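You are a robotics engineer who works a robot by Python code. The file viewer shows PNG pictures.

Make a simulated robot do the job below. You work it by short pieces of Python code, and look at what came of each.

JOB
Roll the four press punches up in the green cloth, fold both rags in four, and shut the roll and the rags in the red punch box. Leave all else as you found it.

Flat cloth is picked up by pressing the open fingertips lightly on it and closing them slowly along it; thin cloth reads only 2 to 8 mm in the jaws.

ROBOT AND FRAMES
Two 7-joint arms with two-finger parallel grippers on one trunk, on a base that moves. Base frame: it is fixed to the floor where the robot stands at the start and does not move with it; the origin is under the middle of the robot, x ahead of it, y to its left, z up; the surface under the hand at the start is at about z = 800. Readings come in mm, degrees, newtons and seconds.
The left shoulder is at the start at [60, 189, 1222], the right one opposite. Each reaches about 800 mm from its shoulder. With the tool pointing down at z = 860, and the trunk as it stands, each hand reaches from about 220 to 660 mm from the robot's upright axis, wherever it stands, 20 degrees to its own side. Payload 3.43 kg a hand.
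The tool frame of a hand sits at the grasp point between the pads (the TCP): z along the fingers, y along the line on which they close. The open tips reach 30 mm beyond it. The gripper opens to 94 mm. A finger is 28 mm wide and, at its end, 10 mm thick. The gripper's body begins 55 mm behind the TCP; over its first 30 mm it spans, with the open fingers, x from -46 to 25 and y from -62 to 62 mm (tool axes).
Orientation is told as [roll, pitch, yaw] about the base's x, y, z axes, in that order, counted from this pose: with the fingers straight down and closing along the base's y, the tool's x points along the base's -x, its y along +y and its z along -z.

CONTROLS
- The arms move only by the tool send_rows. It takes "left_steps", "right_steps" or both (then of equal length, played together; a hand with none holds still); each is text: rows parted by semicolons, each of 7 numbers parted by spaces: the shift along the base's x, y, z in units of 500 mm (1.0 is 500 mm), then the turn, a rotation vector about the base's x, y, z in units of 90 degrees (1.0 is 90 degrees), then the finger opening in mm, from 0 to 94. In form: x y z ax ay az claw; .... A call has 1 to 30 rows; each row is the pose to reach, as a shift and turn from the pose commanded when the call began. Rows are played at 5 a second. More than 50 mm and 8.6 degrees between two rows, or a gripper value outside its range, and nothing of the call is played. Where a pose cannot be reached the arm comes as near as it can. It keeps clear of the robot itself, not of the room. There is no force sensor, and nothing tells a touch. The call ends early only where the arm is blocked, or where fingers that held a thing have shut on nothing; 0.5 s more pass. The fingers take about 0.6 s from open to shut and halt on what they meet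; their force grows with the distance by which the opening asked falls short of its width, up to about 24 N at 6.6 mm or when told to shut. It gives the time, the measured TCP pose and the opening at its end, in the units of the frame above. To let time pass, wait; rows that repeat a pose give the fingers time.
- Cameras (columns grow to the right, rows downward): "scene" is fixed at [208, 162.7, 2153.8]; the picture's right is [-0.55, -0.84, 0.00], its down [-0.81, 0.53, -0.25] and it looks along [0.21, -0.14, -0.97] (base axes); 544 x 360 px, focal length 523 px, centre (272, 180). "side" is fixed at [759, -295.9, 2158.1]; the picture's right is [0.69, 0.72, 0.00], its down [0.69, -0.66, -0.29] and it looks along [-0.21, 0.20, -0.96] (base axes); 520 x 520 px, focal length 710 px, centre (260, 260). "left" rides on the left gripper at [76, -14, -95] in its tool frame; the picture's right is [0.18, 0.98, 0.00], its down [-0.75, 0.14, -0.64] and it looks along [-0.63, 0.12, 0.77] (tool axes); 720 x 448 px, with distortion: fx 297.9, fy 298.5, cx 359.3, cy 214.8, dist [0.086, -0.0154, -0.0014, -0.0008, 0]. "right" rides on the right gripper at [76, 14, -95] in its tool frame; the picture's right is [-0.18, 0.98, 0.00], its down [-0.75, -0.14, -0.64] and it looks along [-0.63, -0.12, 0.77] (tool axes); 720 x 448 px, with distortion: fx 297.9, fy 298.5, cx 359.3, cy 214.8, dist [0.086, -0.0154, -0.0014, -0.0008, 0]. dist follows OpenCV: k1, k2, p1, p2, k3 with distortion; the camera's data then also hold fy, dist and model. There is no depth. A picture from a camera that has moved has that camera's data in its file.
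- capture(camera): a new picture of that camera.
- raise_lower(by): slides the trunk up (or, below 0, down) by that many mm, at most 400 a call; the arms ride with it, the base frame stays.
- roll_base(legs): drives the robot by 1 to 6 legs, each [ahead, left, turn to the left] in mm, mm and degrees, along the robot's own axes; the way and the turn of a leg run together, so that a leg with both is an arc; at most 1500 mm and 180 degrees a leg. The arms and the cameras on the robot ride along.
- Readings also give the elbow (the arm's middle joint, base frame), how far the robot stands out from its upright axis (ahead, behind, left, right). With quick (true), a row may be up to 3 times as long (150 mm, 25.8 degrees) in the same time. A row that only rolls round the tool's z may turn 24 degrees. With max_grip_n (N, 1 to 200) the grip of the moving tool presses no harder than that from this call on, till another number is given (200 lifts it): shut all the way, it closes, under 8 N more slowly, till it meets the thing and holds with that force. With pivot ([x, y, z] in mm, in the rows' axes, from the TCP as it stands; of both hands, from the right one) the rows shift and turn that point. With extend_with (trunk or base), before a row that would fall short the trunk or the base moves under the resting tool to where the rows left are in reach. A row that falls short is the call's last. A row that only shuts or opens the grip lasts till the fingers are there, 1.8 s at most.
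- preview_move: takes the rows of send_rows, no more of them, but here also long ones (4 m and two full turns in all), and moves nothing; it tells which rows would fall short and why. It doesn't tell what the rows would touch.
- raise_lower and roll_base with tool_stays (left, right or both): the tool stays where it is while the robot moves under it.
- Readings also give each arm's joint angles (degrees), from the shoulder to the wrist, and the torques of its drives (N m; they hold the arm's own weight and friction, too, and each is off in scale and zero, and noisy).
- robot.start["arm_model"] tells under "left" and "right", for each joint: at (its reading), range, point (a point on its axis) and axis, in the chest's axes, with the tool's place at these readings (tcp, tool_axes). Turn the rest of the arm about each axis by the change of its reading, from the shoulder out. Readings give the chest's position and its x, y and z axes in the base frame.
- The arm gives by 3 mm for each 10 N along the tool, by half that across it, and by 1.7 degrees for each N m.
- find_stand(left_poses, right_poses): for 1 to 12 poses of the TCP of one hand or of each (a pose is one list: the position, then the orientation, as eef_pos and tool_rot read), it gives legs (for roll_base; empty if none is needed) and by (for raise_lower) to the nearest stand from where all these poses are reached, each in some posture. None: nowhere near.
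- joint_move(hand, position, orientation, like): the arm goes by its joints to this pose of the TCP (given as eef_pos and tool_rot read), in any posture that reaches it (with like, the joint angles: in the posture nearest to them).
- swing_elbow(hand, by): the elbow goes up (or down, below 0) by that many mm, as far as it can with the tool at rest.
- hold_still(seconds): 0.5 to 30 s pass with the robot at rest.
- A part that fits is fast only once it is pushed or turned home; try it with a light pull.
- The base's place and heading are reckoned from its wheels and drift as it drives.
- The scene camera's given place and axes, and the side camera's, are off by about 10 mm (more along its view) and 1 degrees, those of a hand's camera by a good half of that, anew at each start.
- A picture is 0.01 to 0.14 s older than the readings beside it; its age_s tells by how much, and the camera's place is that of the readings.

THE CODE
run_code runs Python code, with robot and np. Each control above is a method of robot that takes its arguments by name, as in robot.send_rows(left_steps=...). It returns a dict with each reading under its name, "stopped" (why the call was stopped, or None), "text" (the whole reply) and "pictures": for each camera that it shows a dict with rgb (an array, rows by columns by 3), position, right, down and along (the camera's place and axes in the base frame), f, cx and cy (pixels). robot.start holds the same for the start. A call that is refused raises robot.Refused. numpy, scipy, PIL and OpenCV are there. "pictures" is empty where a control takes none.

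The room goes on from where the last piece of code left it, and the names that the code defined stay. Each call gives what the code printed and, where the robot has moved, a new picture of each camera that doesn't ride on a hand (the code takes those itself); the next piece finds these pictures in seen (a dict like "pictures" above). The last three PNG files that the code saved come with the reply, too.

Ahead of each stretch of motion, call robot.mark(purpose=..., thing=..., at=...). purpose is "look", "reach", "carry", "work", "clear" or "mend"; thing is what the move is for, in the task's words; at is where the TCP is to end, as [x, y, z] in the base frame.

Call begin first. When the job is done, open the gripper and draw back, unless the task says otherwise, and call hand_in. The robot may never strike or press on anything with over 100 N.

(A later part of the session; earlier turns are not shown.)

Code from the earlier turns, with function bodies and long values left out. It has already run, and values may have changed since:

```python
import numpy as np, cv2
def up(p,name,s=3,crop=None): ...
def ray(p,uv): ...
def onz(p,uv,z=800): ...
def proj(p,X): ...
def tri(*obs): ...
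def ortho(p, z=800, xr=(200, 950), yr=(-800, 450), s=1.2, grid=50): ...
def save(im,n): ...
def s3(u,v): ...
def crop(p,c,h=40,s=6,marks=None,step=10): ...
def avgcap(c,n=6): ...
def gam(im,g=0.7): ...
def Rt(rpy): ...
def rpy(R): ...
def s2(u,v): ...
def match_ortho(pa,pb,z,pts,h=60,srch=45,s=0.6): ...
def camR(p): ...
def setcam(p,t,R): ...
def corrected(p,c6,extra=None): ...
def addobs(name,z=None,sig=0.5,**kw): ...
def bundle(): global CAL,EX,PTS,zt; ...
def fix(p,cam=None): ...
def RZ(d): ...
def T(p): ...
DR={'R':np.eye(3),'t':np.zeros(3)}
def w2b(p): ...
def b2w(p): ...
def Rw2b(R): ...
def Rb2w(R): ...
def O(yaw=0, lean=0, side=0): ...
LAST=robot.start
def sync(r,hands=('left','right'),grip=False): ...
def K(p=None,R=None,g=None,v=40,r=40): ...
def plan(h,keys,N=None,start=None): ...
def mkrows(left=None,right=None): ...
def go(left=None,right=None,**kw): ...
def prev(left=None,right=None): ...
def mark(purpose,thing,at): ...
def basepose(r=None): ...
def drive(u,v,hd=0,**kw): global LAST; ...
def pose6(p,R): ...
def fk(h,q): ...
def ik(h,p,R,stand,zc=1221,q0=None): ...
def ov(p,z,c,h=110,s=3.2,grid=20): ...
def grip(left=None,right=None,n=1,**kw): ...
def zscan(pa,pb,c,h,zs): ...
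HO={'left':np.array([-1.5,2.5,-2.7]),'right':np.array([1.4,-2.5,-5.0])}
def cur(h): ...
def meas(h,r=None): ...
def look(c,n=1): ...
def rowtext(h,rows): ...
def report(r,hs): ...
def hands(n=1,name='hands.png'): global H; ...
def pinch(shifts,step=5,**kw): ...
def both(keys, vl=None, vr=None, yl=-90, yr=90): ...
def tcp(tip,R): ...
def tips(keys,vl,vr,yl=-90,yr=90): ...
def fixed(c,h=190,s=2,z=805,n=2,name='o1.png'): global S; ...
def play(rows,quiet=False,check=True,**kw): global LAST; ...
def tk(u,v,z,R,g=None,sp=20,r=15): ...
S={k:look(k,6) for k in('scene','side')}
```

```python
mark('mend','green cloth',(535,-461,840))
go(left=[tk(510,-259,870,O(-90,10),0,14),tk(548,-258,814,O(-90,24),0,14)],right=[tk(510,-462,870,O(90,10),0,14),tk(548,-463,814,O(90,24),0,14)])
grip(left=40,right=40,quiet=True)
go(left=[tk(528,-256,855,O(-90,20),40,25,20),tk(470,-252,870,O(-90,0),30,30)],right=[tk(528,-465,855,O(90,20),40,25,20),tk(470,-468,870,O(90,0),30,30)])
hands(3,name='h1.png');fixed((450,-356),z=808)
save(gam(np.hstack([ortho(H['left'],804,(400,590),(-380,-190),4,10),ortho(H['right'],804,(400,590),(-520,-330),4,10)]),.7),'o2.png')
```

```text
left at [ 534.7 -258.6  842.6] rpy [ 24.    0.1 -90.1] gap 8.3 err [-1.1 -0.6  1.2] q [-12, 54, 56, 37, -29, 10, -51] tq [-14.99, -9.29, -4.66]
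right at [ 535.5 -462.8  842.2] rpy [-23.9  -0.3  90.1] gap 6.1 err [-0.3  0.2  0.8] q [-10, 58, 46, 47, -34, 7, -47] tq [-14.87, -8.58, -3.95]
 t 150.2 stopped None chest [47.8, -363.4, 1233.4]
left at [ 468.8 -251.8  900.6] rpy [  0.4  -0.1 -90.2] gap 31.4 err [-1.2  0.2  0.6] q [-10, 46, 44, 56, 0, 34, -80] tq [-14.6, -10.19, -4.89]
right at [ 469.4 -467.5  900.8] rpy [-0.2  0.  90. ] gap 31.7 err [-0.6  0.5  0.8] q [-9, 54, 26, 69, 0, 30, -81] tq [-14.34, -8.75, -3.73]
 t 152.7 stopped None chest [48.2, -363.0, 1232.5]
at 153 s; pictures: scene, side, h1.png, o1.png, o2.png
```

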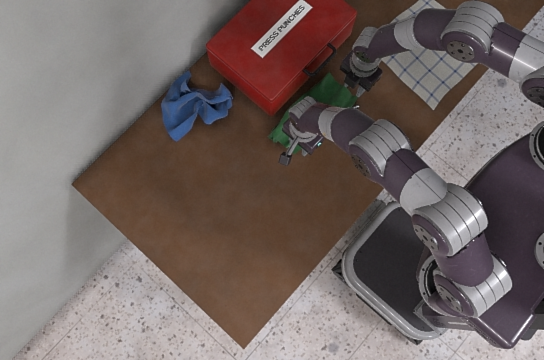

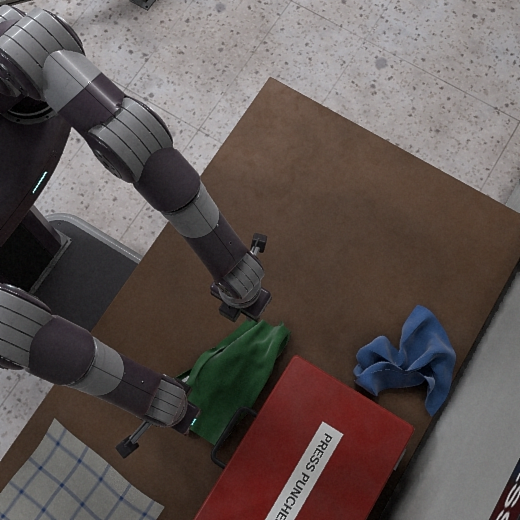

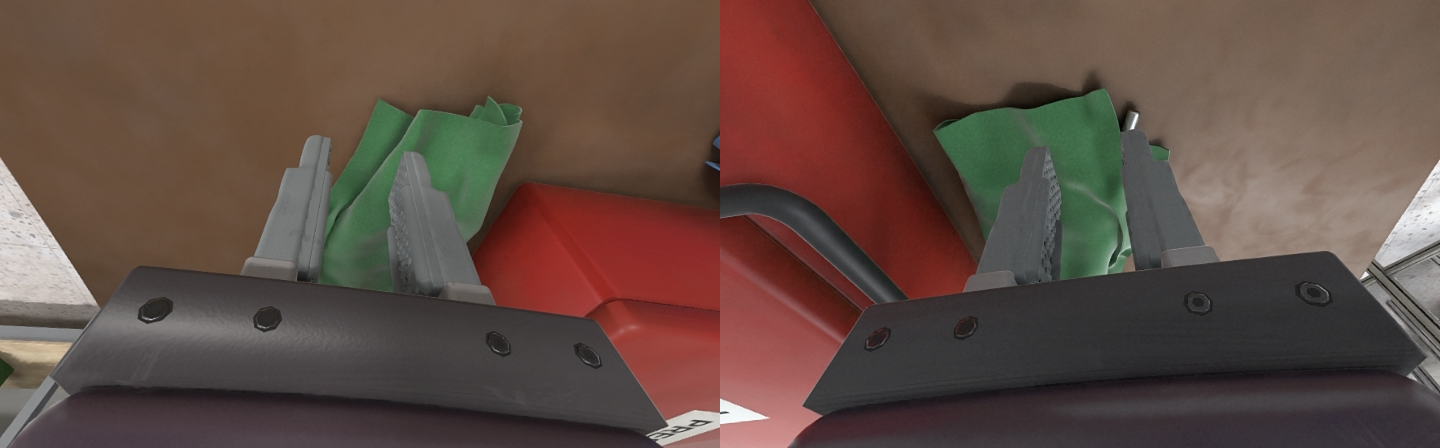

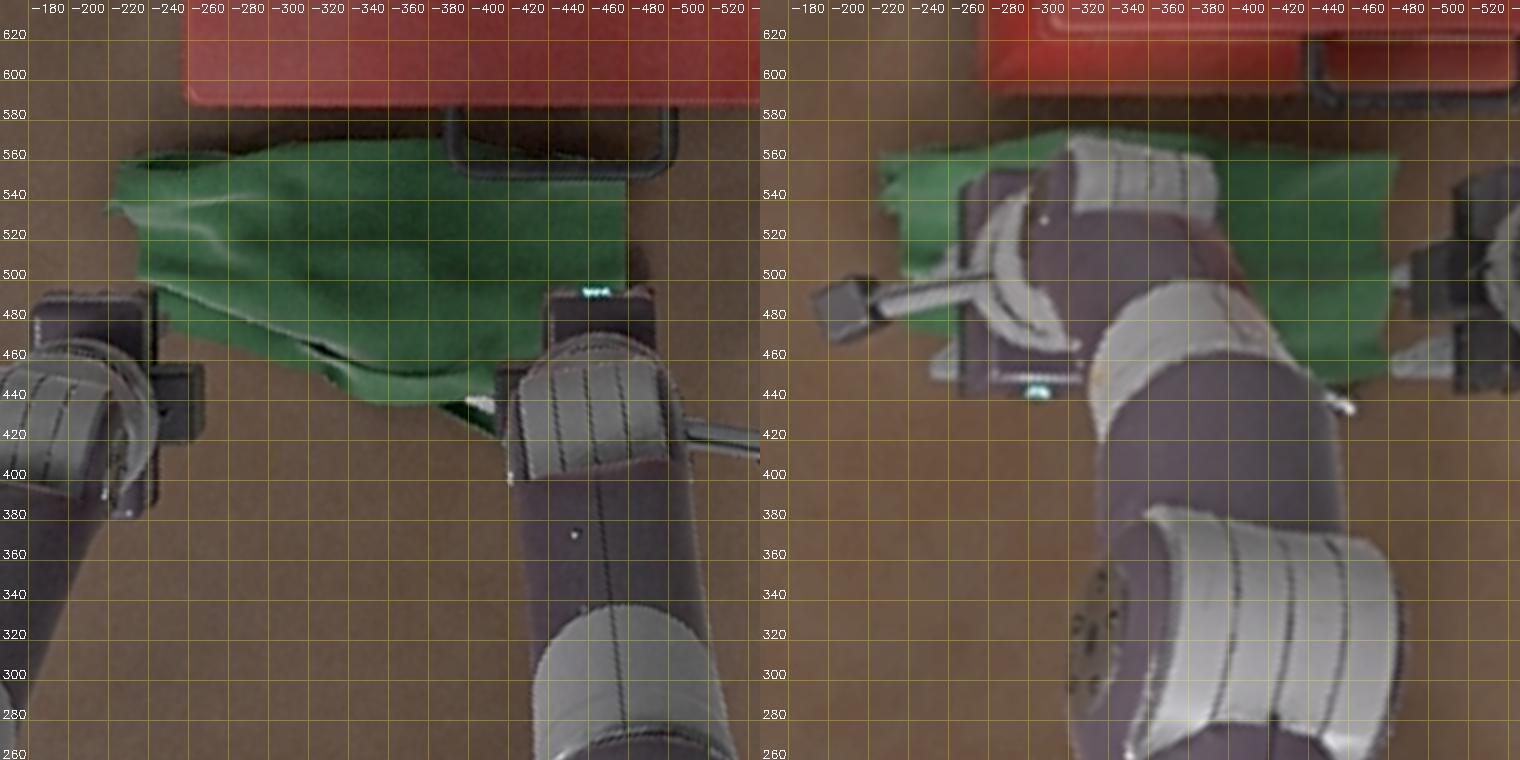

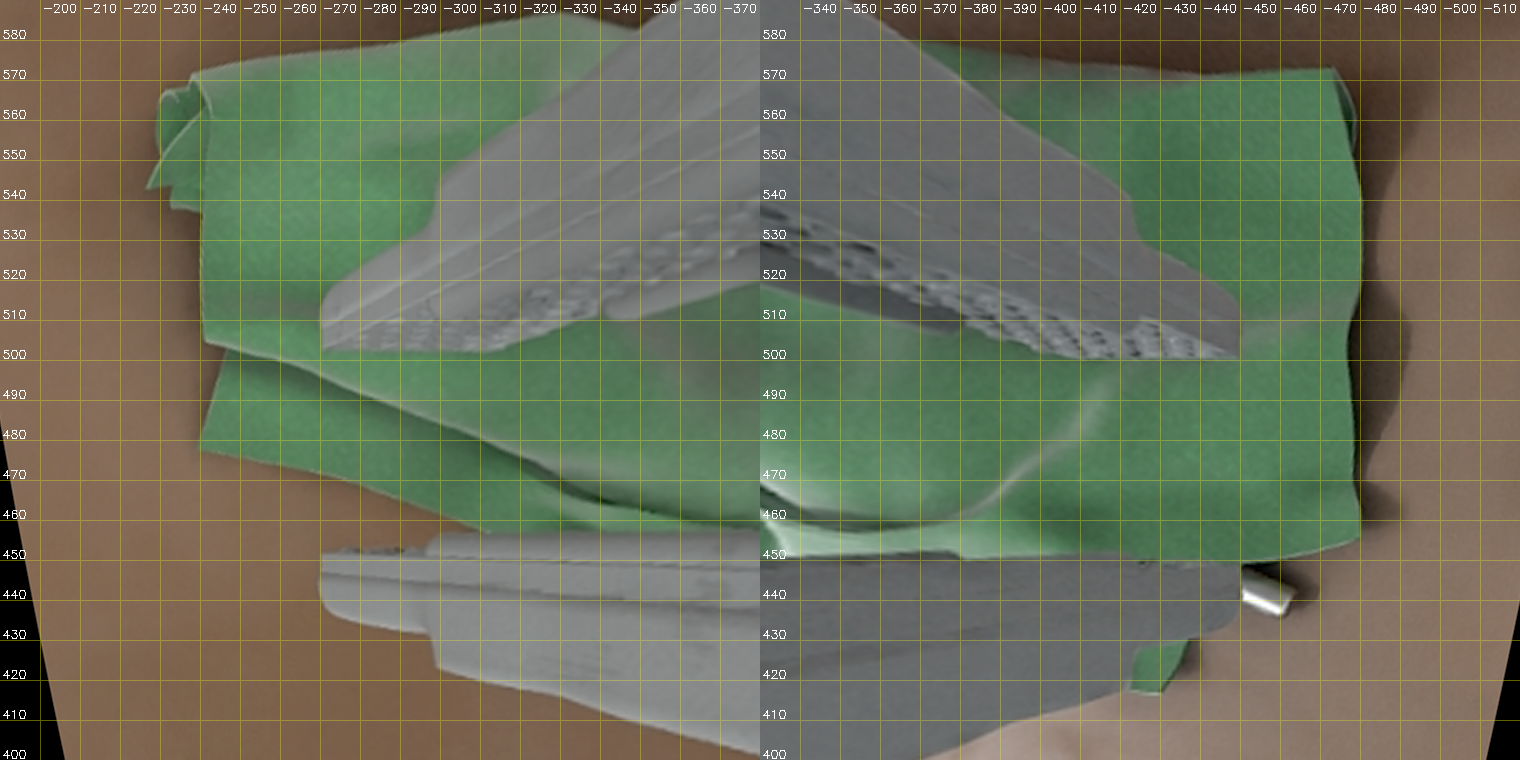

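```python
import inspect, time
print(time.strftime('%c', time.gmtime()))
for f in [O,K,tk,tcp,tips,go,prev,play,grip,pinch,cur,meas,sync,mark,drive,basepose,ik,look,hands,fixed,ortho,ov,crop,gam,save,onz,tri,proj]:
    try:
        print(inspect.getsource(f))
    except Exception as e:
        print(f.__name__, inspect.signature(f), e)
print(DR,HO)
fixed((480,-350),260,2,803,'fx')
hands(3,'h')
```

```text
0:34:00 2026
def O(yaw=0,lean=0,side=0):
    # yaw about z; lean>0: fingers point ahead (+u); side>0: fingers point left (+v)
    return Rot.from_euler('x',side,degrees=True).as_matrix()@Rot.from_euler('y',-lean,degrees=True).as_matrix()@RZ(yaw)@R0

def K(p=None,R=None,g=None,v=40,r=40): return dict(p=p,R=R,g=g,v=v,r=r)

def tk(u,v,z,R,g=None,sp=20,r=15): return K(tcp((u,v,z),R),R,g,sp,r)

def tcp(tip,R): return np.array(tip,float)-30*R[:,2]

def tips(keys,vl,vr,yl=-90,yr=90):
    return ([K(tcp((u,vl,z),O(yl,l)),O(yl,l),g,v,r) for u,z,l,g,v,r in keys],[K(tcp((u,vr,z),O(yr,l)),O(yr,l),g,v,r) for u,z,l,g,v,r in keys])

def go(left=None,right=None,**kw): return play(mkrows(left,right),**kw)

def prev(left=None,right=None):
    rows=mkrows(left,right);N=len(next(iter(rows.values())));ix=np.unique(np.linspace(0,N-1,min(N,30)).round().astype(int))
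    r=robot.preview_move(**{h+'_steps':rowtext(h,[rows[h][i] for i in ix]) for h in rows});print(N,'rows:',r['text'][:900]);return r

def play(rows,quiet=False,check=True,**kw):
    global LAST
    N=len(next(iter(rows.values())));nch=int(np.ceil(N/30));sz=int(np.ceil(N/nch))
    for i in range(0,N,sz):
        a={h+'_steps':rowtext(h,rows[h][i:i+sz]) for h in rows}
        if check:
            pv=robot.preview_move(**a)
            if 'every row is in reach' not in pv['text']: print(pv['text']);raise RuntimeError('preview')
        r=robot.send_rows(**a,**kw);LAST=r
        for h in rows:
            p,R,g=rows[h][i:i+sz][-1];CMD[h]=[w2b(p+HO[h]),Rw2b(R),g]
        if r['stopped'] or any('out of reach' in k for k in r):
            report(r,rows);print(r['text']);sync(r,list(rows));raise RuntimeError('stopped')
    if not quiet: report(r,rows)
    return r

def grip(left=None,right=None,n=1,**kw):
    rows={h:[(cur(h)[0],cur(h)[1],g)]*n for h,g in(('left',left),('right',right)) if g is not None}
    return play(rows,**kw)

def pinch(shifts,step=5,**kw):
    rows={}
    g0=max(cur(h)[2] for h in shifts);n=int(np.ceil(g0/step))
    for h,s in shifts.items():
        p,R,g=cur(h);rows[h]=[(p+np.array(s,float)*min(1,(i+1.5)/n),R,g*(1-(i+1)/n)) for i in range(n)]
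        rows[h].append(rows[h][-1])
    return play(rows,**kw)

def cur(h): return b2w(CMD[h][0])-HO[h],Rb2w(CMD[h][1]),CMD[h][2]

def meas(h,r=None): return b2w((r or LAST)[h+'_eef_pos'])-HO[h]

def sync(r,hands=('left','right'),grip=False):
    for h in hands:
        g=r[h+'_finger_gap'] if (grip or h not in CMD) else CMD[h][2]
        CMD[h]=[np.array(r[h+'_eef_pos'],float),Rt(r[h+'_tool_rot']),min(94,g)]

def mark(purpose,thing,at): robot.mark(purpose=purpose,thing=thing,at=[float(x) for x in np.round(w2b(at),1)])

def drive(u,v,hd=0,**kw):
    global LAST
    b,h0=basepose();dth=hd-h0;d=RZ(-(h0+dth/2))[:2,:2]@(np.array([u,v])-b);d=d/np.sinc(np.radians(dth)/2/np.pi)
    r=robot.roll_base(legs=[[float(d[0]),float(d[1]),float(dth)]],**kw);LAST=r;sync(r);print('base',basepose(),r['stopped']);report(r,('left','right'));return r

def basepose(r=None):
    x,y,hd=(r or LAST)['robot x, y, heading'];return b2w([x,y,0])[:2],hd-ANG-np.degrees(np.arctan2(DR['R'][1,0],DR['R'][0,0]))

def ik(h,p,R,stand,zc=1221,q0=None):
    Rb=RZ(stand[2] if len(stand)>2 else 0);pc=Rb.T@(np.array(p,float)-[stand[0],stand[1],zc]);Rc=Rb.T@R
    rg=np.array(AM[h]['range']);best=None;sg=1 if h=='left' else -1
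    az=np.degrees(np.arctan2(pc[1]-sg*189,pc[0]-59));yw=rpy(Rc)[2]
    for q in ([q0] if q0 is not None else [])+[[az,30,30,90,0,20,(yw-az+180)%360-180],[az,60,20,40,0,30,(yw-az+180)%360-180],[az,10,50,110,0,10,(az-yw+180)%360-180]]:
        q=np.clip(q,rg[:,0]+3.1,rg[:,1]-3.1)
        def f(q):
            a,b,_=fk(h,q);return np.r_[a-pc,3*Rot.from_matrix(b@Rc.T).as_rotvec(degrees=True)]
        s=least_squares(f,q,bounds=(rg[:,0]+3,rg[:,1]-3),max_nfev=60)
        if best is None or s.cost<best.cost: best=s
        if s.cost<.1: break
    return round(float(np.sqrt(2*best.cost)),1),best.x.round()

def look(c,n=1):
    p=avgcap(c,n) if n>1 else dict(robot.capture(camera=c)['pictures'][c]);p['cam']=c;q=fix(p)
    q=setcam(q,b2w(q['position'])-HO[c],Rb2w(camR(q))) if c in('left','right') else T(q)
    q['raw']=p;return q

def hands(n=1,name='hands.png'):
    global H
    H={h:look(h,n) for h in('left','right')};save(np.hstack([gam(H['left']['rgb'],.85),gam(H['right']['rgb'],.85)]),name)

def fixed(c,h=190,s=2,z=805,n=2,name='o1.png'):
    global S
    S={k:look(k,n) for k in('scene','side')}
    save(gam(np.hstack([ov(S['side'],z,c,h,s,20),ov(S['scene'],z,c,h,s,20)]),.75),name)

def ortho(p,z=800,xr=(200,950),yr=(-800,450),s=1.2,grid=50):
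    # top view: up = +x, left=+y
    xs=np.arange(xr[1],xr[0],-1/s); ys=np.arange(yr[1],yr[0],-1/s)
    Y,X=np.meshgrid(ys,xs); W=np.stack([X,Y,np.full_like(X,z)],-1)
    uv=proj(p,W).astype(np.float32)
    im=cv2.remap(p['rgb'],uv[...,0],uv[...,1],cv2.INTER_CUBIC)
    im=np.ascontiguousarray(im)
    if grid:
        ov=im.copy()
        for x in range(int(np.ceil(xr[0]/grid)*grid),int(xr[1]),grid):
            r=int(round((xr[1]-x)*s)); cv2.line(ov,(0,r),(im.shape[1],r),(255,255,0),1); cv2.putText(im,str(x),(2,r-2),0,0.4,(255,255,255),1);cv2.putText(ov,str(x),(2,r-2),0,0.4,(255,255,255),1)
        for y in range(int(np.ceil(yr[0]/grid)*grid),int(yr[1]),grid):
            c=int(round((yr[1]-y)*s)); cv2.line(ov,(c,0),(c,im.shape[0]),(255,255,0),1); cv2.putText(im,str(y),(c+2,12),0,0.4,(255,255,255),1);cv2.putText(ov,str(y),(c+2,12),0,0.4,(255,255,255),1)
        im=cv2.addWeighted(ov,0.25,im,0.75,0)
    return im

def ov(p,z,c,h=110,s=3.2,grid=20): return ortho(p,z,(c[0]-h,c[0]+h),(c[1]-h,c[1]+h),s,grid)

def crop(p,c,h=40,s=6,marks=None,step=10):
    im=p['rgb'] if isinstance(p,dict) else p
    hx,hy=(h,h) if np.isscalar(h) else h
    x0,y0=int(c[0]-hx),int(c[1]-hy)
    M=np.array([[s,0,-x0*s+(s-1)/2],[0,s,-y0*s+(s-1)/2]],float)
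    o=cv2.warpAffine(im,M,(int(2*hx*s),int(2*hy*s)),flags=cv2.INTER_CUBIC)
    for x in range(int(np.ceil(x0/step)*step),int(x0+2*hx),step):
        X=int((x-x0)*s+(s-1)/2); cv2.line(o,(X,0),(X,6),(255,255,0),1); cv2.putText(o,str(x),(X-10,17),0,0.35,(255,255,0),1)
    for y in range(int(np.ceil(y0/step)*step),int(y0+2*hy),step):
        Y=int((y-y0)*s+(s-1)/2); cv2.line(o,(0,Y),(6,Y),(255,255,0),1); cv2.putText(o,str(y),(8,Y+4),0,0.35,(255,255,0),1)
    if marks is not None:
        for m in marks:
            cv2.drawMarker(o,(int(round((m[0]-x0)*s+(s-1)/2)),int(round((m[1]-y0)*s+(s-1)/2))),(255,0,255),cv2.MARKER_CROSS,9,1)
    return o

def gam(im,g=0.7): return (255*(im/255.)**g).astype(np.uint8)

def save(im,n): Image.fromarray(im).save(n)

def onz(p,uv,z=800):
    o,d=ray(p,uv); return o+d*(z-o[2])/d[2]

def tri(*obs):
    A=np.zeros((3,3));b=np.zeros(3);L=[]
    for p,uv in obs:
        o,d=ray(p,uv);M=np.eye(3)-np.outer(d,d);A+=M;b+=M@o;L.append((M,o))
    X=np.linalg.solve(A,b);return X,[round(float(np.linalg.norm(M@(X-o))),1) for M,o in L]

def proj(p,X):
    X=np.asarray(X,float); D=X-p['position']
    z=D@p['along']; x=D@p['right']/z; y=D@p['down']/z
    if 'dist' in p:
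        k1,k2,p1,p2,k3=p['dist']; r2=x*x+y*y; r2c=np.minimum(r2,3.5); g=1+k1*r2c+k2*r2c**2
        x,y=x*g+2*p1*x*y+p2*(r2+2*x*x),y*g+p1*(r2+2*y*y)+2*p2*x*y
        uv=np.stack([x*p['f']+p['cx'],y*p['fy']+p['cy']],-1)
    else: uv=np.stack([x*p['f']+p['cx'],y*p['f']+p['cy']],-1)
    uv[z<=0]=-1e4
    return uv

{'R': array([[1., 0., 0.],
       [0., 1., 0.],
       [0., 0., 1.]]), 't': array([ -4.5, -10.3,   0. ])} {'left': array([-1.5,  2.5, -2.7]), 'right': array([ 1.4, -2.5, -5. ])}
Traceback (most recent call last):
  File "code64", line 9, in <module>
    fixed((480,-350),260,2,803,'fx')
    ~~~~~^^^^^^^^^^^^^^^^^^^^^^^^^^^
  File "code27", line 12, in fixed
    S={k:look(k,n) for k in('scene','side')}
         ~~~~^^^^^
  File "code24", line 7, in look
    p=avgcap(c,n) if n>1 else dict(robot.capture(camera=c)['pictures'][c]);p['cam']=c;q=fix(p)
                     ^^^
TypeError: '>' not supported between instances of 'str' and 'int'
at 153 s; pictures: none, as the robot has not moved
```

```python
fixed((480,-350),260,1.8,803,3,'fx.png')
hands(3,'h.png')
S['side']['rgb'].shape
im=ortho(S['side'],802,(200,900),(-950,260),1.2,50);im2=ortho(S['scene'],802,(200,900),(-950,260),1.2,50)
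save(gam(np.vstack([im,im2]),.75),'all.png')
print(basepose(),cur('left')[0],cur('right')[0])
```

```text
(array([ -47.7, -354.3]), np.float64(-0.15000000000000036)) [ 470. -252.  900.] [ 470. -468.  900.]
at 153 s; pictures: fx.png, h.png, all.png
```

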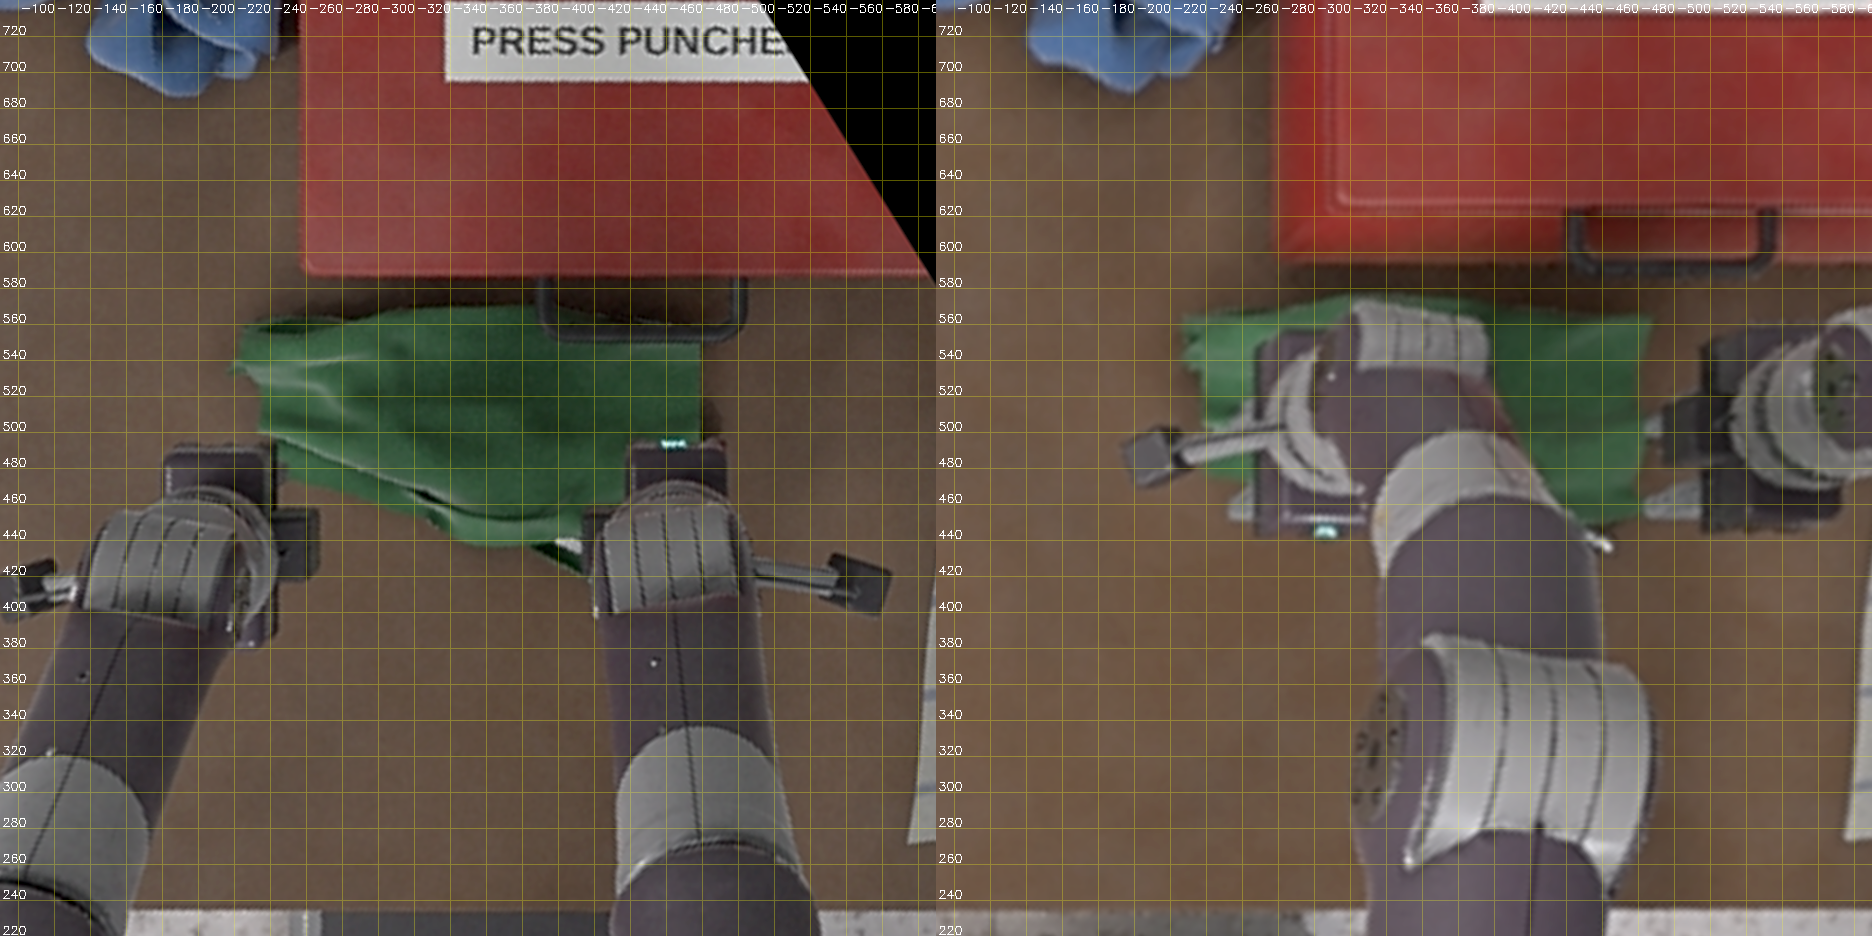

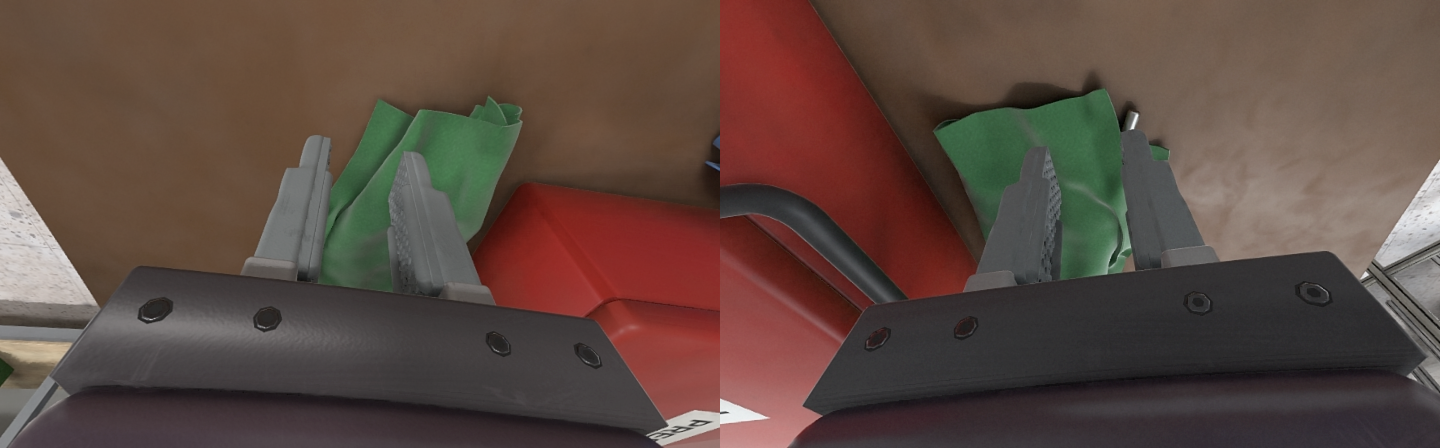

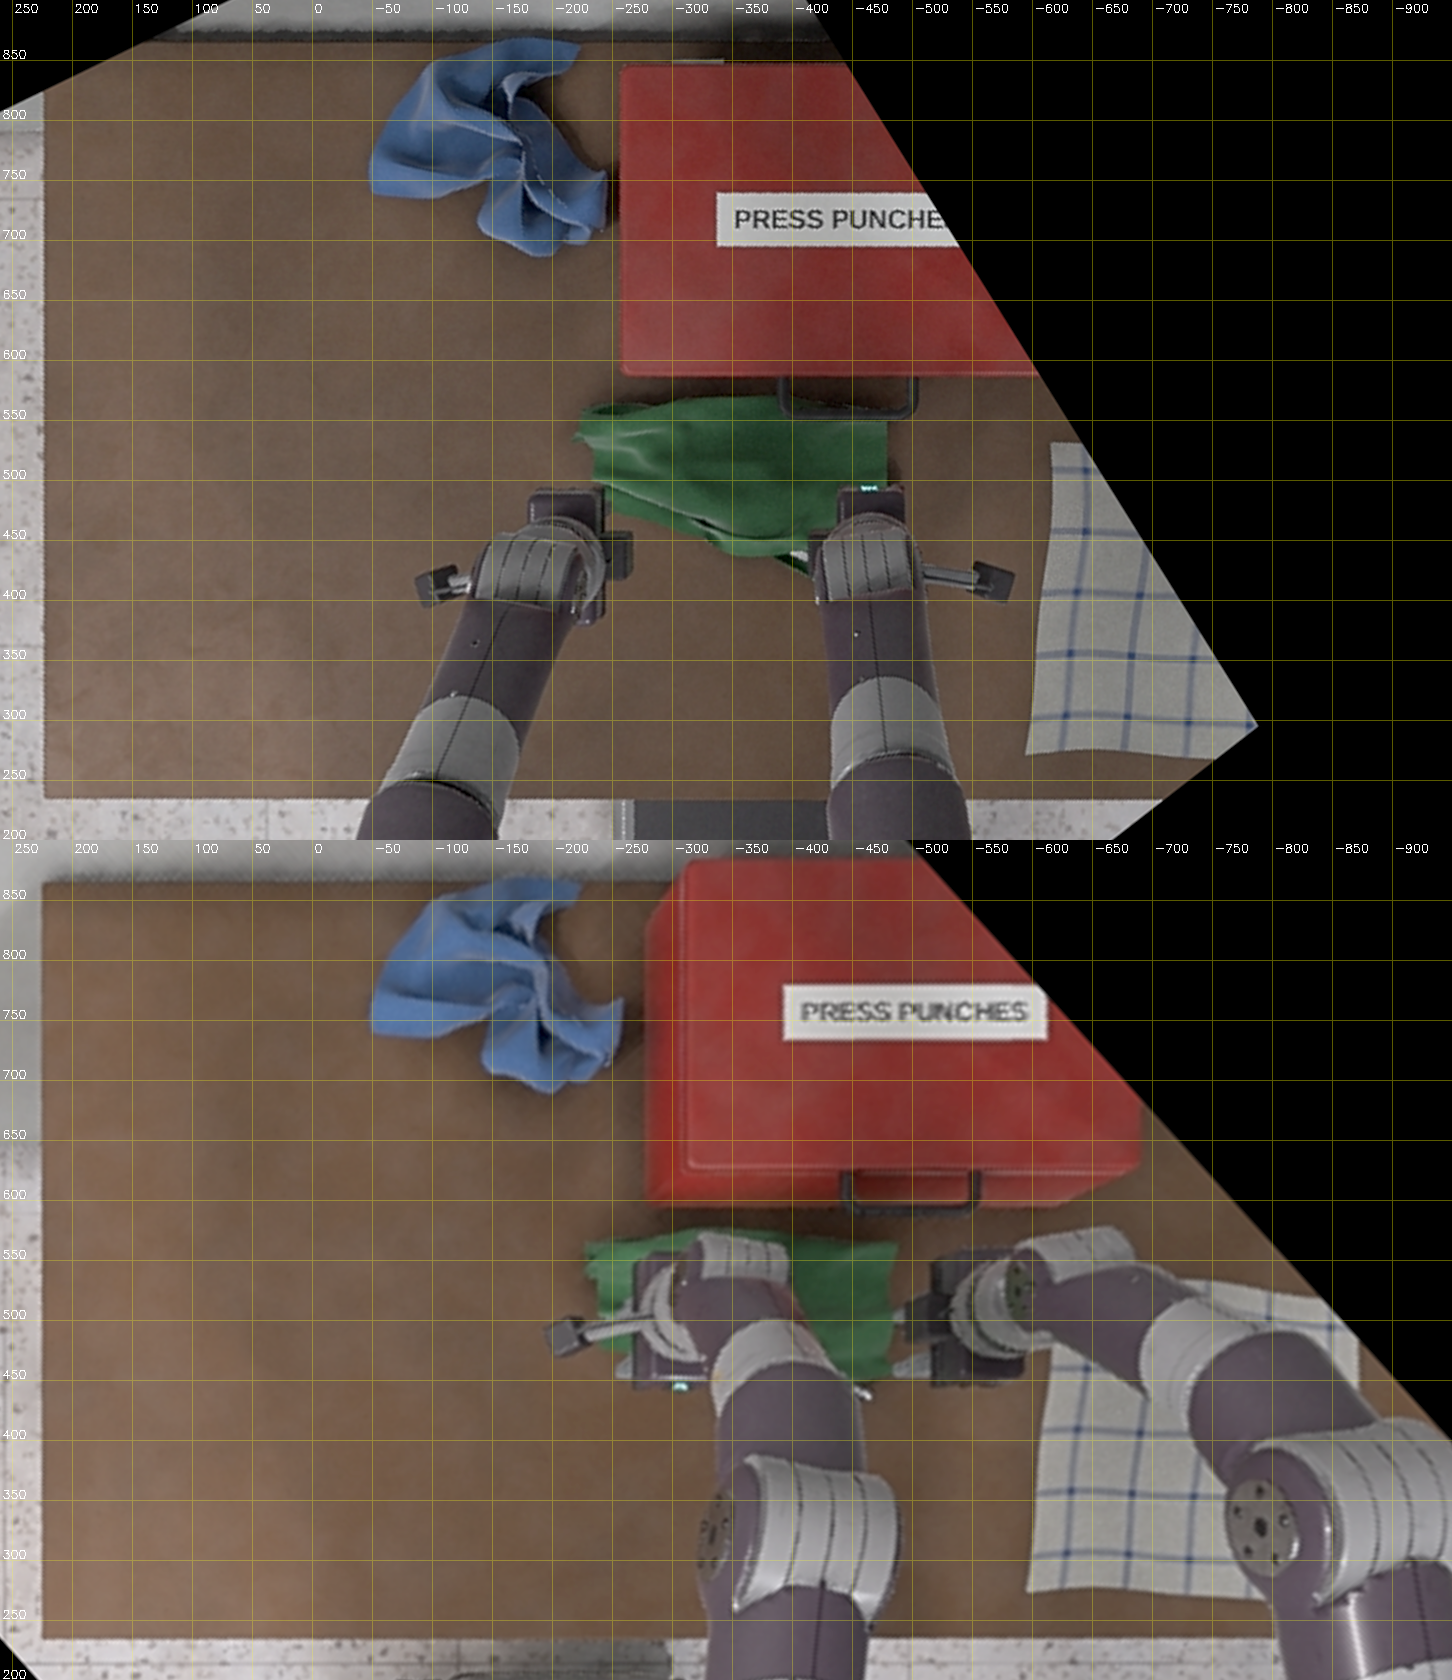

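```python
import linecache,os
ks=sorted([k for k in linecache.cache if k.startswith('code')],key=lambda s:int(s[4:]) if s[4:].isdigit() else 0)
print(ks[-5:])
out=''
for k in ks:
    n=int(k[4:])
    if 28<=n<=46:
        src=''.join(linecache.cache[k][2])
        if 'go(' in src or 'pinch(' in src: out+='#### '+k+'\n'+src+'\n'
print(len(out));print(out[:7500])
```

```text
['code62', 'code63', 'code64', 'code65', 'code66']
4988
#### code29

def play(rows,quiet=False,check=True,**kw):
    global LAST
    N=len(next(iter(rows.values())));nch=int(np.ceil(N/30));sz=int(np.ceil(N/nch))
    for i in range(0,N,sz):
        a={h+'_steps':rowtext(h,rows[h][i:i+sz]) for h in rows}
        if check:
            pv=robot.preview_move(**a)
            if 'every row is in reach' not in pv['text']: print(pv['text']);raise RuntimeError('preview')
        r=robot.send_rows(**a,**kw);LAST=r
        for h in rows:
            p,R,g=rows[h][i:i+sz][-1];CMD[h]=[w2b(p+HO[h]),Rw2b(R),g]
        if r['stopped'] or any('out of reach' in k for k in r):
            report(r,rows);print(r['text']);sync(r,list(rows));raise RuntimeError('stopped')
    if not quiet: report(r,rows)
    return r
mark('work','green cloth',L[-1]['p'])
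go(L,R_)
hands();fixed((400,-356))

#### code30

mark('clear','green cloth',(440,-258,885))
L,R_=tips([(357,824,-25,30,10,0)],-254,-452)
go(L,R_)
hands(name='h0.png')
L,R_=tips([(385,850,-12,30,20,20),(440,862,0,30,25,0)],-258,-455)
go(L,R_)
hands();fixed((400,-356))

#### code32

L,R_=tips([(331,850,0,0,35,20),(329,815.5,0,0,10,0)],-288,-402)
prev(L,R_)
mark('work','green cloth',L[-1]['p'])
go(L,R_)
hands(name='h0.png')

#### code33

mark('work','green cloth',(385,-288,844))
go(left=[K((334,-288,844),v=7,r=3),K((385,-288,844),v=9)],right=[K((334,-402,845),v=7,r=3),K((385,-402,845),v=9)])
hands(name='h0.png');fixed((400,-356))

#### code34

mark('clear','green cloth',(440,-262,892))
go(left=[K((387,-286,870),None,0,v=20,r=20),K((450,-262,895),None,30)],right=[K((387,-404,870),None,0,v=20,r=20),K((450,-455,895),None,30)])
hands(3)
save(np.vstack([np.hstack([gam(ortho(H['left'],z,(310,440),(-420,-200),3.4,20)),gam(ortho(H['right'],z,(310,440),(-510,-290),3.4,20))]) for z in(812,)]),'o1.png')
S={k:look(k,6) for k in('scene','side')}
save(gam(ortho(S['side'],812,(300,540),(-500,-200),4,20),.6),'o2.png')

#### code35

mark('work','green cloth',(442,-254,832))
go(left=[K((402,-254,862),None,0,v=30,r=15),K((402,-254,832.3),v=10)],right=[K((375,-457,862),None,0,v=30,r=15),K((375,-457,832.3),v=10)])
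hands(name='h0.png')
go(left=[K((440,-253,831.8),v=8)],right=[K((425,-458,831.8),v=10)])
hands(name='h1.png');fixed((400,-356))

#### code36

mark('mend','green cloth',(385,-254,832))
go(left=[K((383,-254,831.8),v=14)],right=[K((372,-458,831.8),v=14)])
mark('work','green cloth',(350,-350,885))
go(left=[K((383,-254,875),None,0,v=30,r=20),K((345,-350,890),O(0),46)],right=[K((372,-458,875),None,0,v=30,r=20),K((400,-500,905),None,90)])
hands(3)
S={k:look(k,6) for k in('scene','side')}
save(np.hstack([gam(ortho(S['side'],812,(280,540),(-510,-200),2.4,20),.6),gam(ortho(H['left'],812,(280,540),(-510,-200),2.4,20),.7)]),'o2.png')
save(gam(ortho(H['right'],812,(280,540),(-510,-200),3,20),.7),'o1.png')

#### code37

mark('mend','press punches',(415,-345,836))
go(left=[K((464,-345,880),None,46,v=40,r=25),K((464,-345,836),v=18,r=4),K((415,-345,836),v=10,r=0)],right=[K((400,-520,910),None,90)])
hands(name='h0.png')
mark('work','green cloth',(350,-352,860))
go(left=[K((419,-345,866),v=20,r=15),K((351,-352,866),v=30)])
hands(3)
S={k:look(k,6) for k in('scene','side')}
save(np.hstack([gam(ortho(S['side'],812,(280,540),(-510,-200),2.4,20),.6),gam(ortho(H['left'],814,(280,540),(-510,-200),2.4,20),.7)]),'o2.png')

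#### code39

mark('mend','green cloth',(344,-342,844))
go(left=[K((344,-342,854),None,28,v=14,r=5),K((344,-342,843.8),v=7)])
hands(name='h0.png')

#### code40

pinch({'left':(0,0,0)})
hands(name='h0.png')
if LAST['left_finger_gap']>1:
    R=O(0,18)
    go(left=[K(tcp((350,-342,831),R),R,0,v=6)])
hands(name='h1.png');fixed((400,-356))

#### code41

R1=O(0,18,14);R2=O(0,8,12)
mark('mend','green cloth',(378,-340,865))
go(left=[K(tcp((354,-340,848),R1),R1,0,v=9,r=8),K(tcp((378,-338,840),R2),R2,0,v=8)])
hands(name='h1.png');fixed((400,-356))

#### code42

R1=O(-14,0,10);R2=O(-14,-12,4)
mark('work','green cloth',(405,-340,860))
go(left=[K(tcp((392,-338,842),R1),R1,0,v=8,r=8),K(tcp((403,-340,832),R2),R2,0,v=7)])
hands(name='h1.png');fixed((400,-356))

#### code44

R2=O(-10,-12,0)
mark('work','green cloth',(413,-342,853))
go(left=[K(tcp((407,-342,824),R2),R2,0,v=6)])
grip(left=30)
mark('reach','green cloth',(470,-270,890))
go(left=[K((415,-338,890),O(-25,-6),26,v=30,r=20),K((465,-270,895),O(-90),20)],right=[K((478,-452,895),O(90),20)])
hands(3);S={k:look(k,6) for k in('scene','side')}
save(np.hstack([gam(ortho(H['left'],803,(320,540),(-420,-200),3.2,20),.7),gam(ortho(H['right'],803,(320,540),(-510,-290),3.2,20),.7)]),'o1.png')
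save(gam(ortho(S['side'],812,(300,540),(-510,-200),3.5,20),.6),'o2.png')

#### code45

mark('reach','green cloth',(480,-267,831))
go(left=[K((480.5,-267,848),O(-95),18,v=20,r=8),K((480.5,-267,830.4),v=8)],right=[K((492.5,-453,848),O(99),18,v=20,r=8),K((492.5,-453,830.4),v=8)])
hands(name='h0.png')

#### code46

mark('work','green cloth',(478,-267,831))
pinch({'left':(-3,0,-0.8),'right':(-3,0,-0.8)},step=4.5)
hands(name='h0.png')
at 153 s; pictures: none, as the robot has not moved
```

```python
out=''
for k in ks:
    n=int(k[4:])
    if 47<=n<=63:
        src=''.join(linecache.cache[k][2])
        if 'go(' in src or 'pinch(' in src: out+='#### '+k+'\n'+src+'\n'
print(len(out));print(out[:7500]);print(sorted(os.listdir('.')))
```

```text
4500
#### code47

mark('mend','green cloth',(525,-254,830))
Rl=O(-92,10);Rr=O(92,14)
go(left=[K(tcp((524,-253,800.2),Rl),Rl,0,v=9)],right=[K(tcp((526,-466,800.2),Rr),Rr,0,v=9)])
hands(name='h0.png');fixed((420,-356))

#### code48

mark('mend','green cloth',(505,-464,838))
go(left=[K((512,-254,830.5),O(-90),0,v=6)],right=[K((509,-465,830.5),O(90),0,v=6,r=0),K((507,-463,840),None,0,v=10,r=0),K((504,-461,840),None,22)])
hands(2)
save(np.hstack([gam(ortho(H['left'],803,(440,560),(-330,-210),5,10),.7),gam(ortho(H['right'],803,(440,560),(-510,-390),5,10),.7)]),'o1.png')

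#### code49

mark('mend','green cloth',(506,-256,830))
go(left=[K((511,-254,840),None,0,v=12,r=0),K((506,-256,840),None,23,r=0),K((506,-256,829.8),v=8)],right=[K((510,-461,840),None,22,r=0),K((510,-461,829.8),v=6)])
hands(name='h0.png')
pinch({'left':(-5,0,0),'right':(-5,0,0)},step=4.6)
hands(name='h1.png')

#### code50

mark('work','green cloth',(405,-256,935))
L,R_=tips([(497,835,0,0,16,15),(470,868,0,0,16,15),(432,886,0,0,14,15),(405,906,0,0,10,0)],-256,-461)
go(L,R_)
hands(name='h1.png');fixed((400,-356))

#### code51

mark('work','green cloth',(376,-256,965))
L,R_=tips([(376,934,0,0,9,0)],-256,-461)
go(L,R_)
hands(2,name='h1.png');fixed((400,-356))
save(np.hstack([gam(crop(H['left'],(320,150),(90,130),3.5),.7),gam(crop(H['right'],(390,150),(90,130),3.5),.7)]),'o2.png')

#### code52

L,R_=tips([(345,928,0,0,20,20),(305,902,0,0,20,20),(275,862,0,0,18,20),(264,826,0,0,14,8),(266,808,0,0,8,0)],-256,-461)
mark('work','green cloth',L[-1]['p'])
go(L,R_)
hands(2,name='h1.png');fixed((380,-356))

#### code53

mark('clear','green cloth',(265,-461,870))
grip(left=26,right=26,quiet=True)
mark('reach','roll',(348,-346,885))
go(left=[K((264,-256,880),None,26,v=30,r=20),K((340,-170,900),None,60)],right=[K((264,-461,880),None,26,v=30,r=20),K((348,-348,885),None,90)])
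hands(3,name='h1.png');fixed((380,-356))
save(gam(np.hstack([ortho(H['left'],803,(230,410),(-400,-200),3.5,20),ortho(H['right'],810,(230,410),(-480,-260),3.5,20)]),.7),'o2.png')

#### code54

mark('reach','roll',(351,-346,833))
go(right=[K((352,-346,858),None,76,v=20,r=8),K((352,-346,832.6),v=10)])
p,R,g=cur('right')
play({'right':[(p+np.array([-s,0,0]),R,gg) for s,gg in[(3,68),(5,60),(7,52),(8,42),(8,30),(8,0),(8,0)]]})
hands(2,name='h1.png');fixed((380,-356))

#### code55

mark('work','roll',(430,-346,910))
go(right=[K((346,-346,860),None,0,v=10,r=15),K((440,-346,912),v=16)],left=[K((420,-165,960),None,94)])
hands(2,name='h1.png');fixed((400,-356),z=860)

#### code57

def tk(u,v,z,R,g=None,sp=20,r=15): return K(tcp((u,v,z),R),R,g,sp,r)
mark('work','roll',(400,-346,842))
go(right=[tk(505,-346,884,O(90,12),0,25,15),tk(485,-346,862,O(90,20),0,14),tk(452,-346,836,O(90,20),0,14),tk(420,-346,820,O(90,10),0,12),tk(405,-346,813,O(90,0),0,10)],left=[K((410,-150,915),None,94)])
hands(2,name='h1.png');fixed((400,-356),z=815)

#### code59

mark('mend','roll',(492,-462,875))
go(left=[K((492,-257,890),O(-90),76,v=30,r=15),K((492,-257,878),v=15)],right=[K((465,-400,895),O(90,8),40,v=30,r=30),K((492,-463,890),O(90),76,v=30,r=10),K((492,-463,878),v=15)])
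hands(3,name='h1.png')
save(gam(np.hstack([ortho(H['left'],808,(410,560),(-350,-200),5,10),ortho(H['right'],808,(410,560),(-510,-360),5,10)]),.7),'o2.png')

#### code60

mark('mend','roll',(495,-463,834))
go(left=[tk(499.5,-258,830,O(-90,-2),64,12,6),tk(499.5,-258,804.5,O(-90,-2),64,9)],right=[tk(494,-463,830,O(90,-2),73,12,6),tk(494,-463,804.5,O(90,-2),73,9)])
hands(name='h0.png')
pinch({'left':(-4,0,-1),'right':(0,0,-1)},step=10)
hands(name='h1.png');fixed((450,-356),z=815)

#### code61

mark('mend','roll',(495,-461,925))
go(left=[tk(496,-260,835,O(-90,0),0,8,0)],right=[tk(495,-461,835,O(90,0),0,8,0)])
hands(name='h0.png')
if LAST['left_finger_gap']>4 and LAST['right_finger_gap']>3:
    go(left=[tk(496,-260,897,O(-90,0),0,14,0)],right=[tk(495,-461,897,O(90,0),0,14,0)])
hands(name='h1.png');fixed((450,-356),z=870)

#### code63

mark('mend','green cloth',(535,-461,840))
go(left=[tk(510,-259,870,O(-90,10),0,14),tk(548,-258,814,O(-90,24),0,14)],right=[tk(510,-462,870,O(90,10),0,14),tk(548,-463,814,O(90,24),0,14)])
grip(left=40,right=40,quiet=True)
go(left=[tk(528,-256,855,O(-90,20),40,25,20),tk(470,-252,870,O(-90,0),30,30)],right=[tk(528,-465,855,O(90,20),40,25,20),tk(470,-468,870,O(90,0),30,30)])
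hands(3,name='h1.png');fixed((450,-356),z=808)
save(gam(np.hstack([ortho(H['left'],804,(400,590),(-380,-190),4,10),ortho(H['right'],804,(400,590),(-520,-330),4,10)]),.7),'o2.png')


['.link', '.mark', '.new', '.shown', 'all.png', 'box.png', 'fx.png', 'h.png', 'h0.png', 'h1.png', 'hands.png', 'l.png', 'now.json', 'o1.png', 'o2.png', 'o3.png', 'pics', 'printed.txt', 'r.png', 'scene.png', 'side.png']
at 153 s; pictures: none, as the robot has not moved
```

```python
hands(6,'h.png');S={k:look(k,8) for k in('scene','side')}
save(np.hstack([gam(crop(H['left'],(420,180),(115,110),4),.7),gam(crop(H['right'],(340,170),(135,110),4),.7)]),'o1.png')
save(gam(np.hstack([ortho(H['left'],803,(400,590),(-380,-190),4.5,10),ortho(H['right'],808,(400,590),(-520,-330),4.5,10)]),.7),'o2.png')
save(gam(ortho(S['side'],808,(400,600),(-510,-200),5,20),.6),'o3.png')
```

```text
at 153 s; pictures: o1.png, o2.png, o3.png
```

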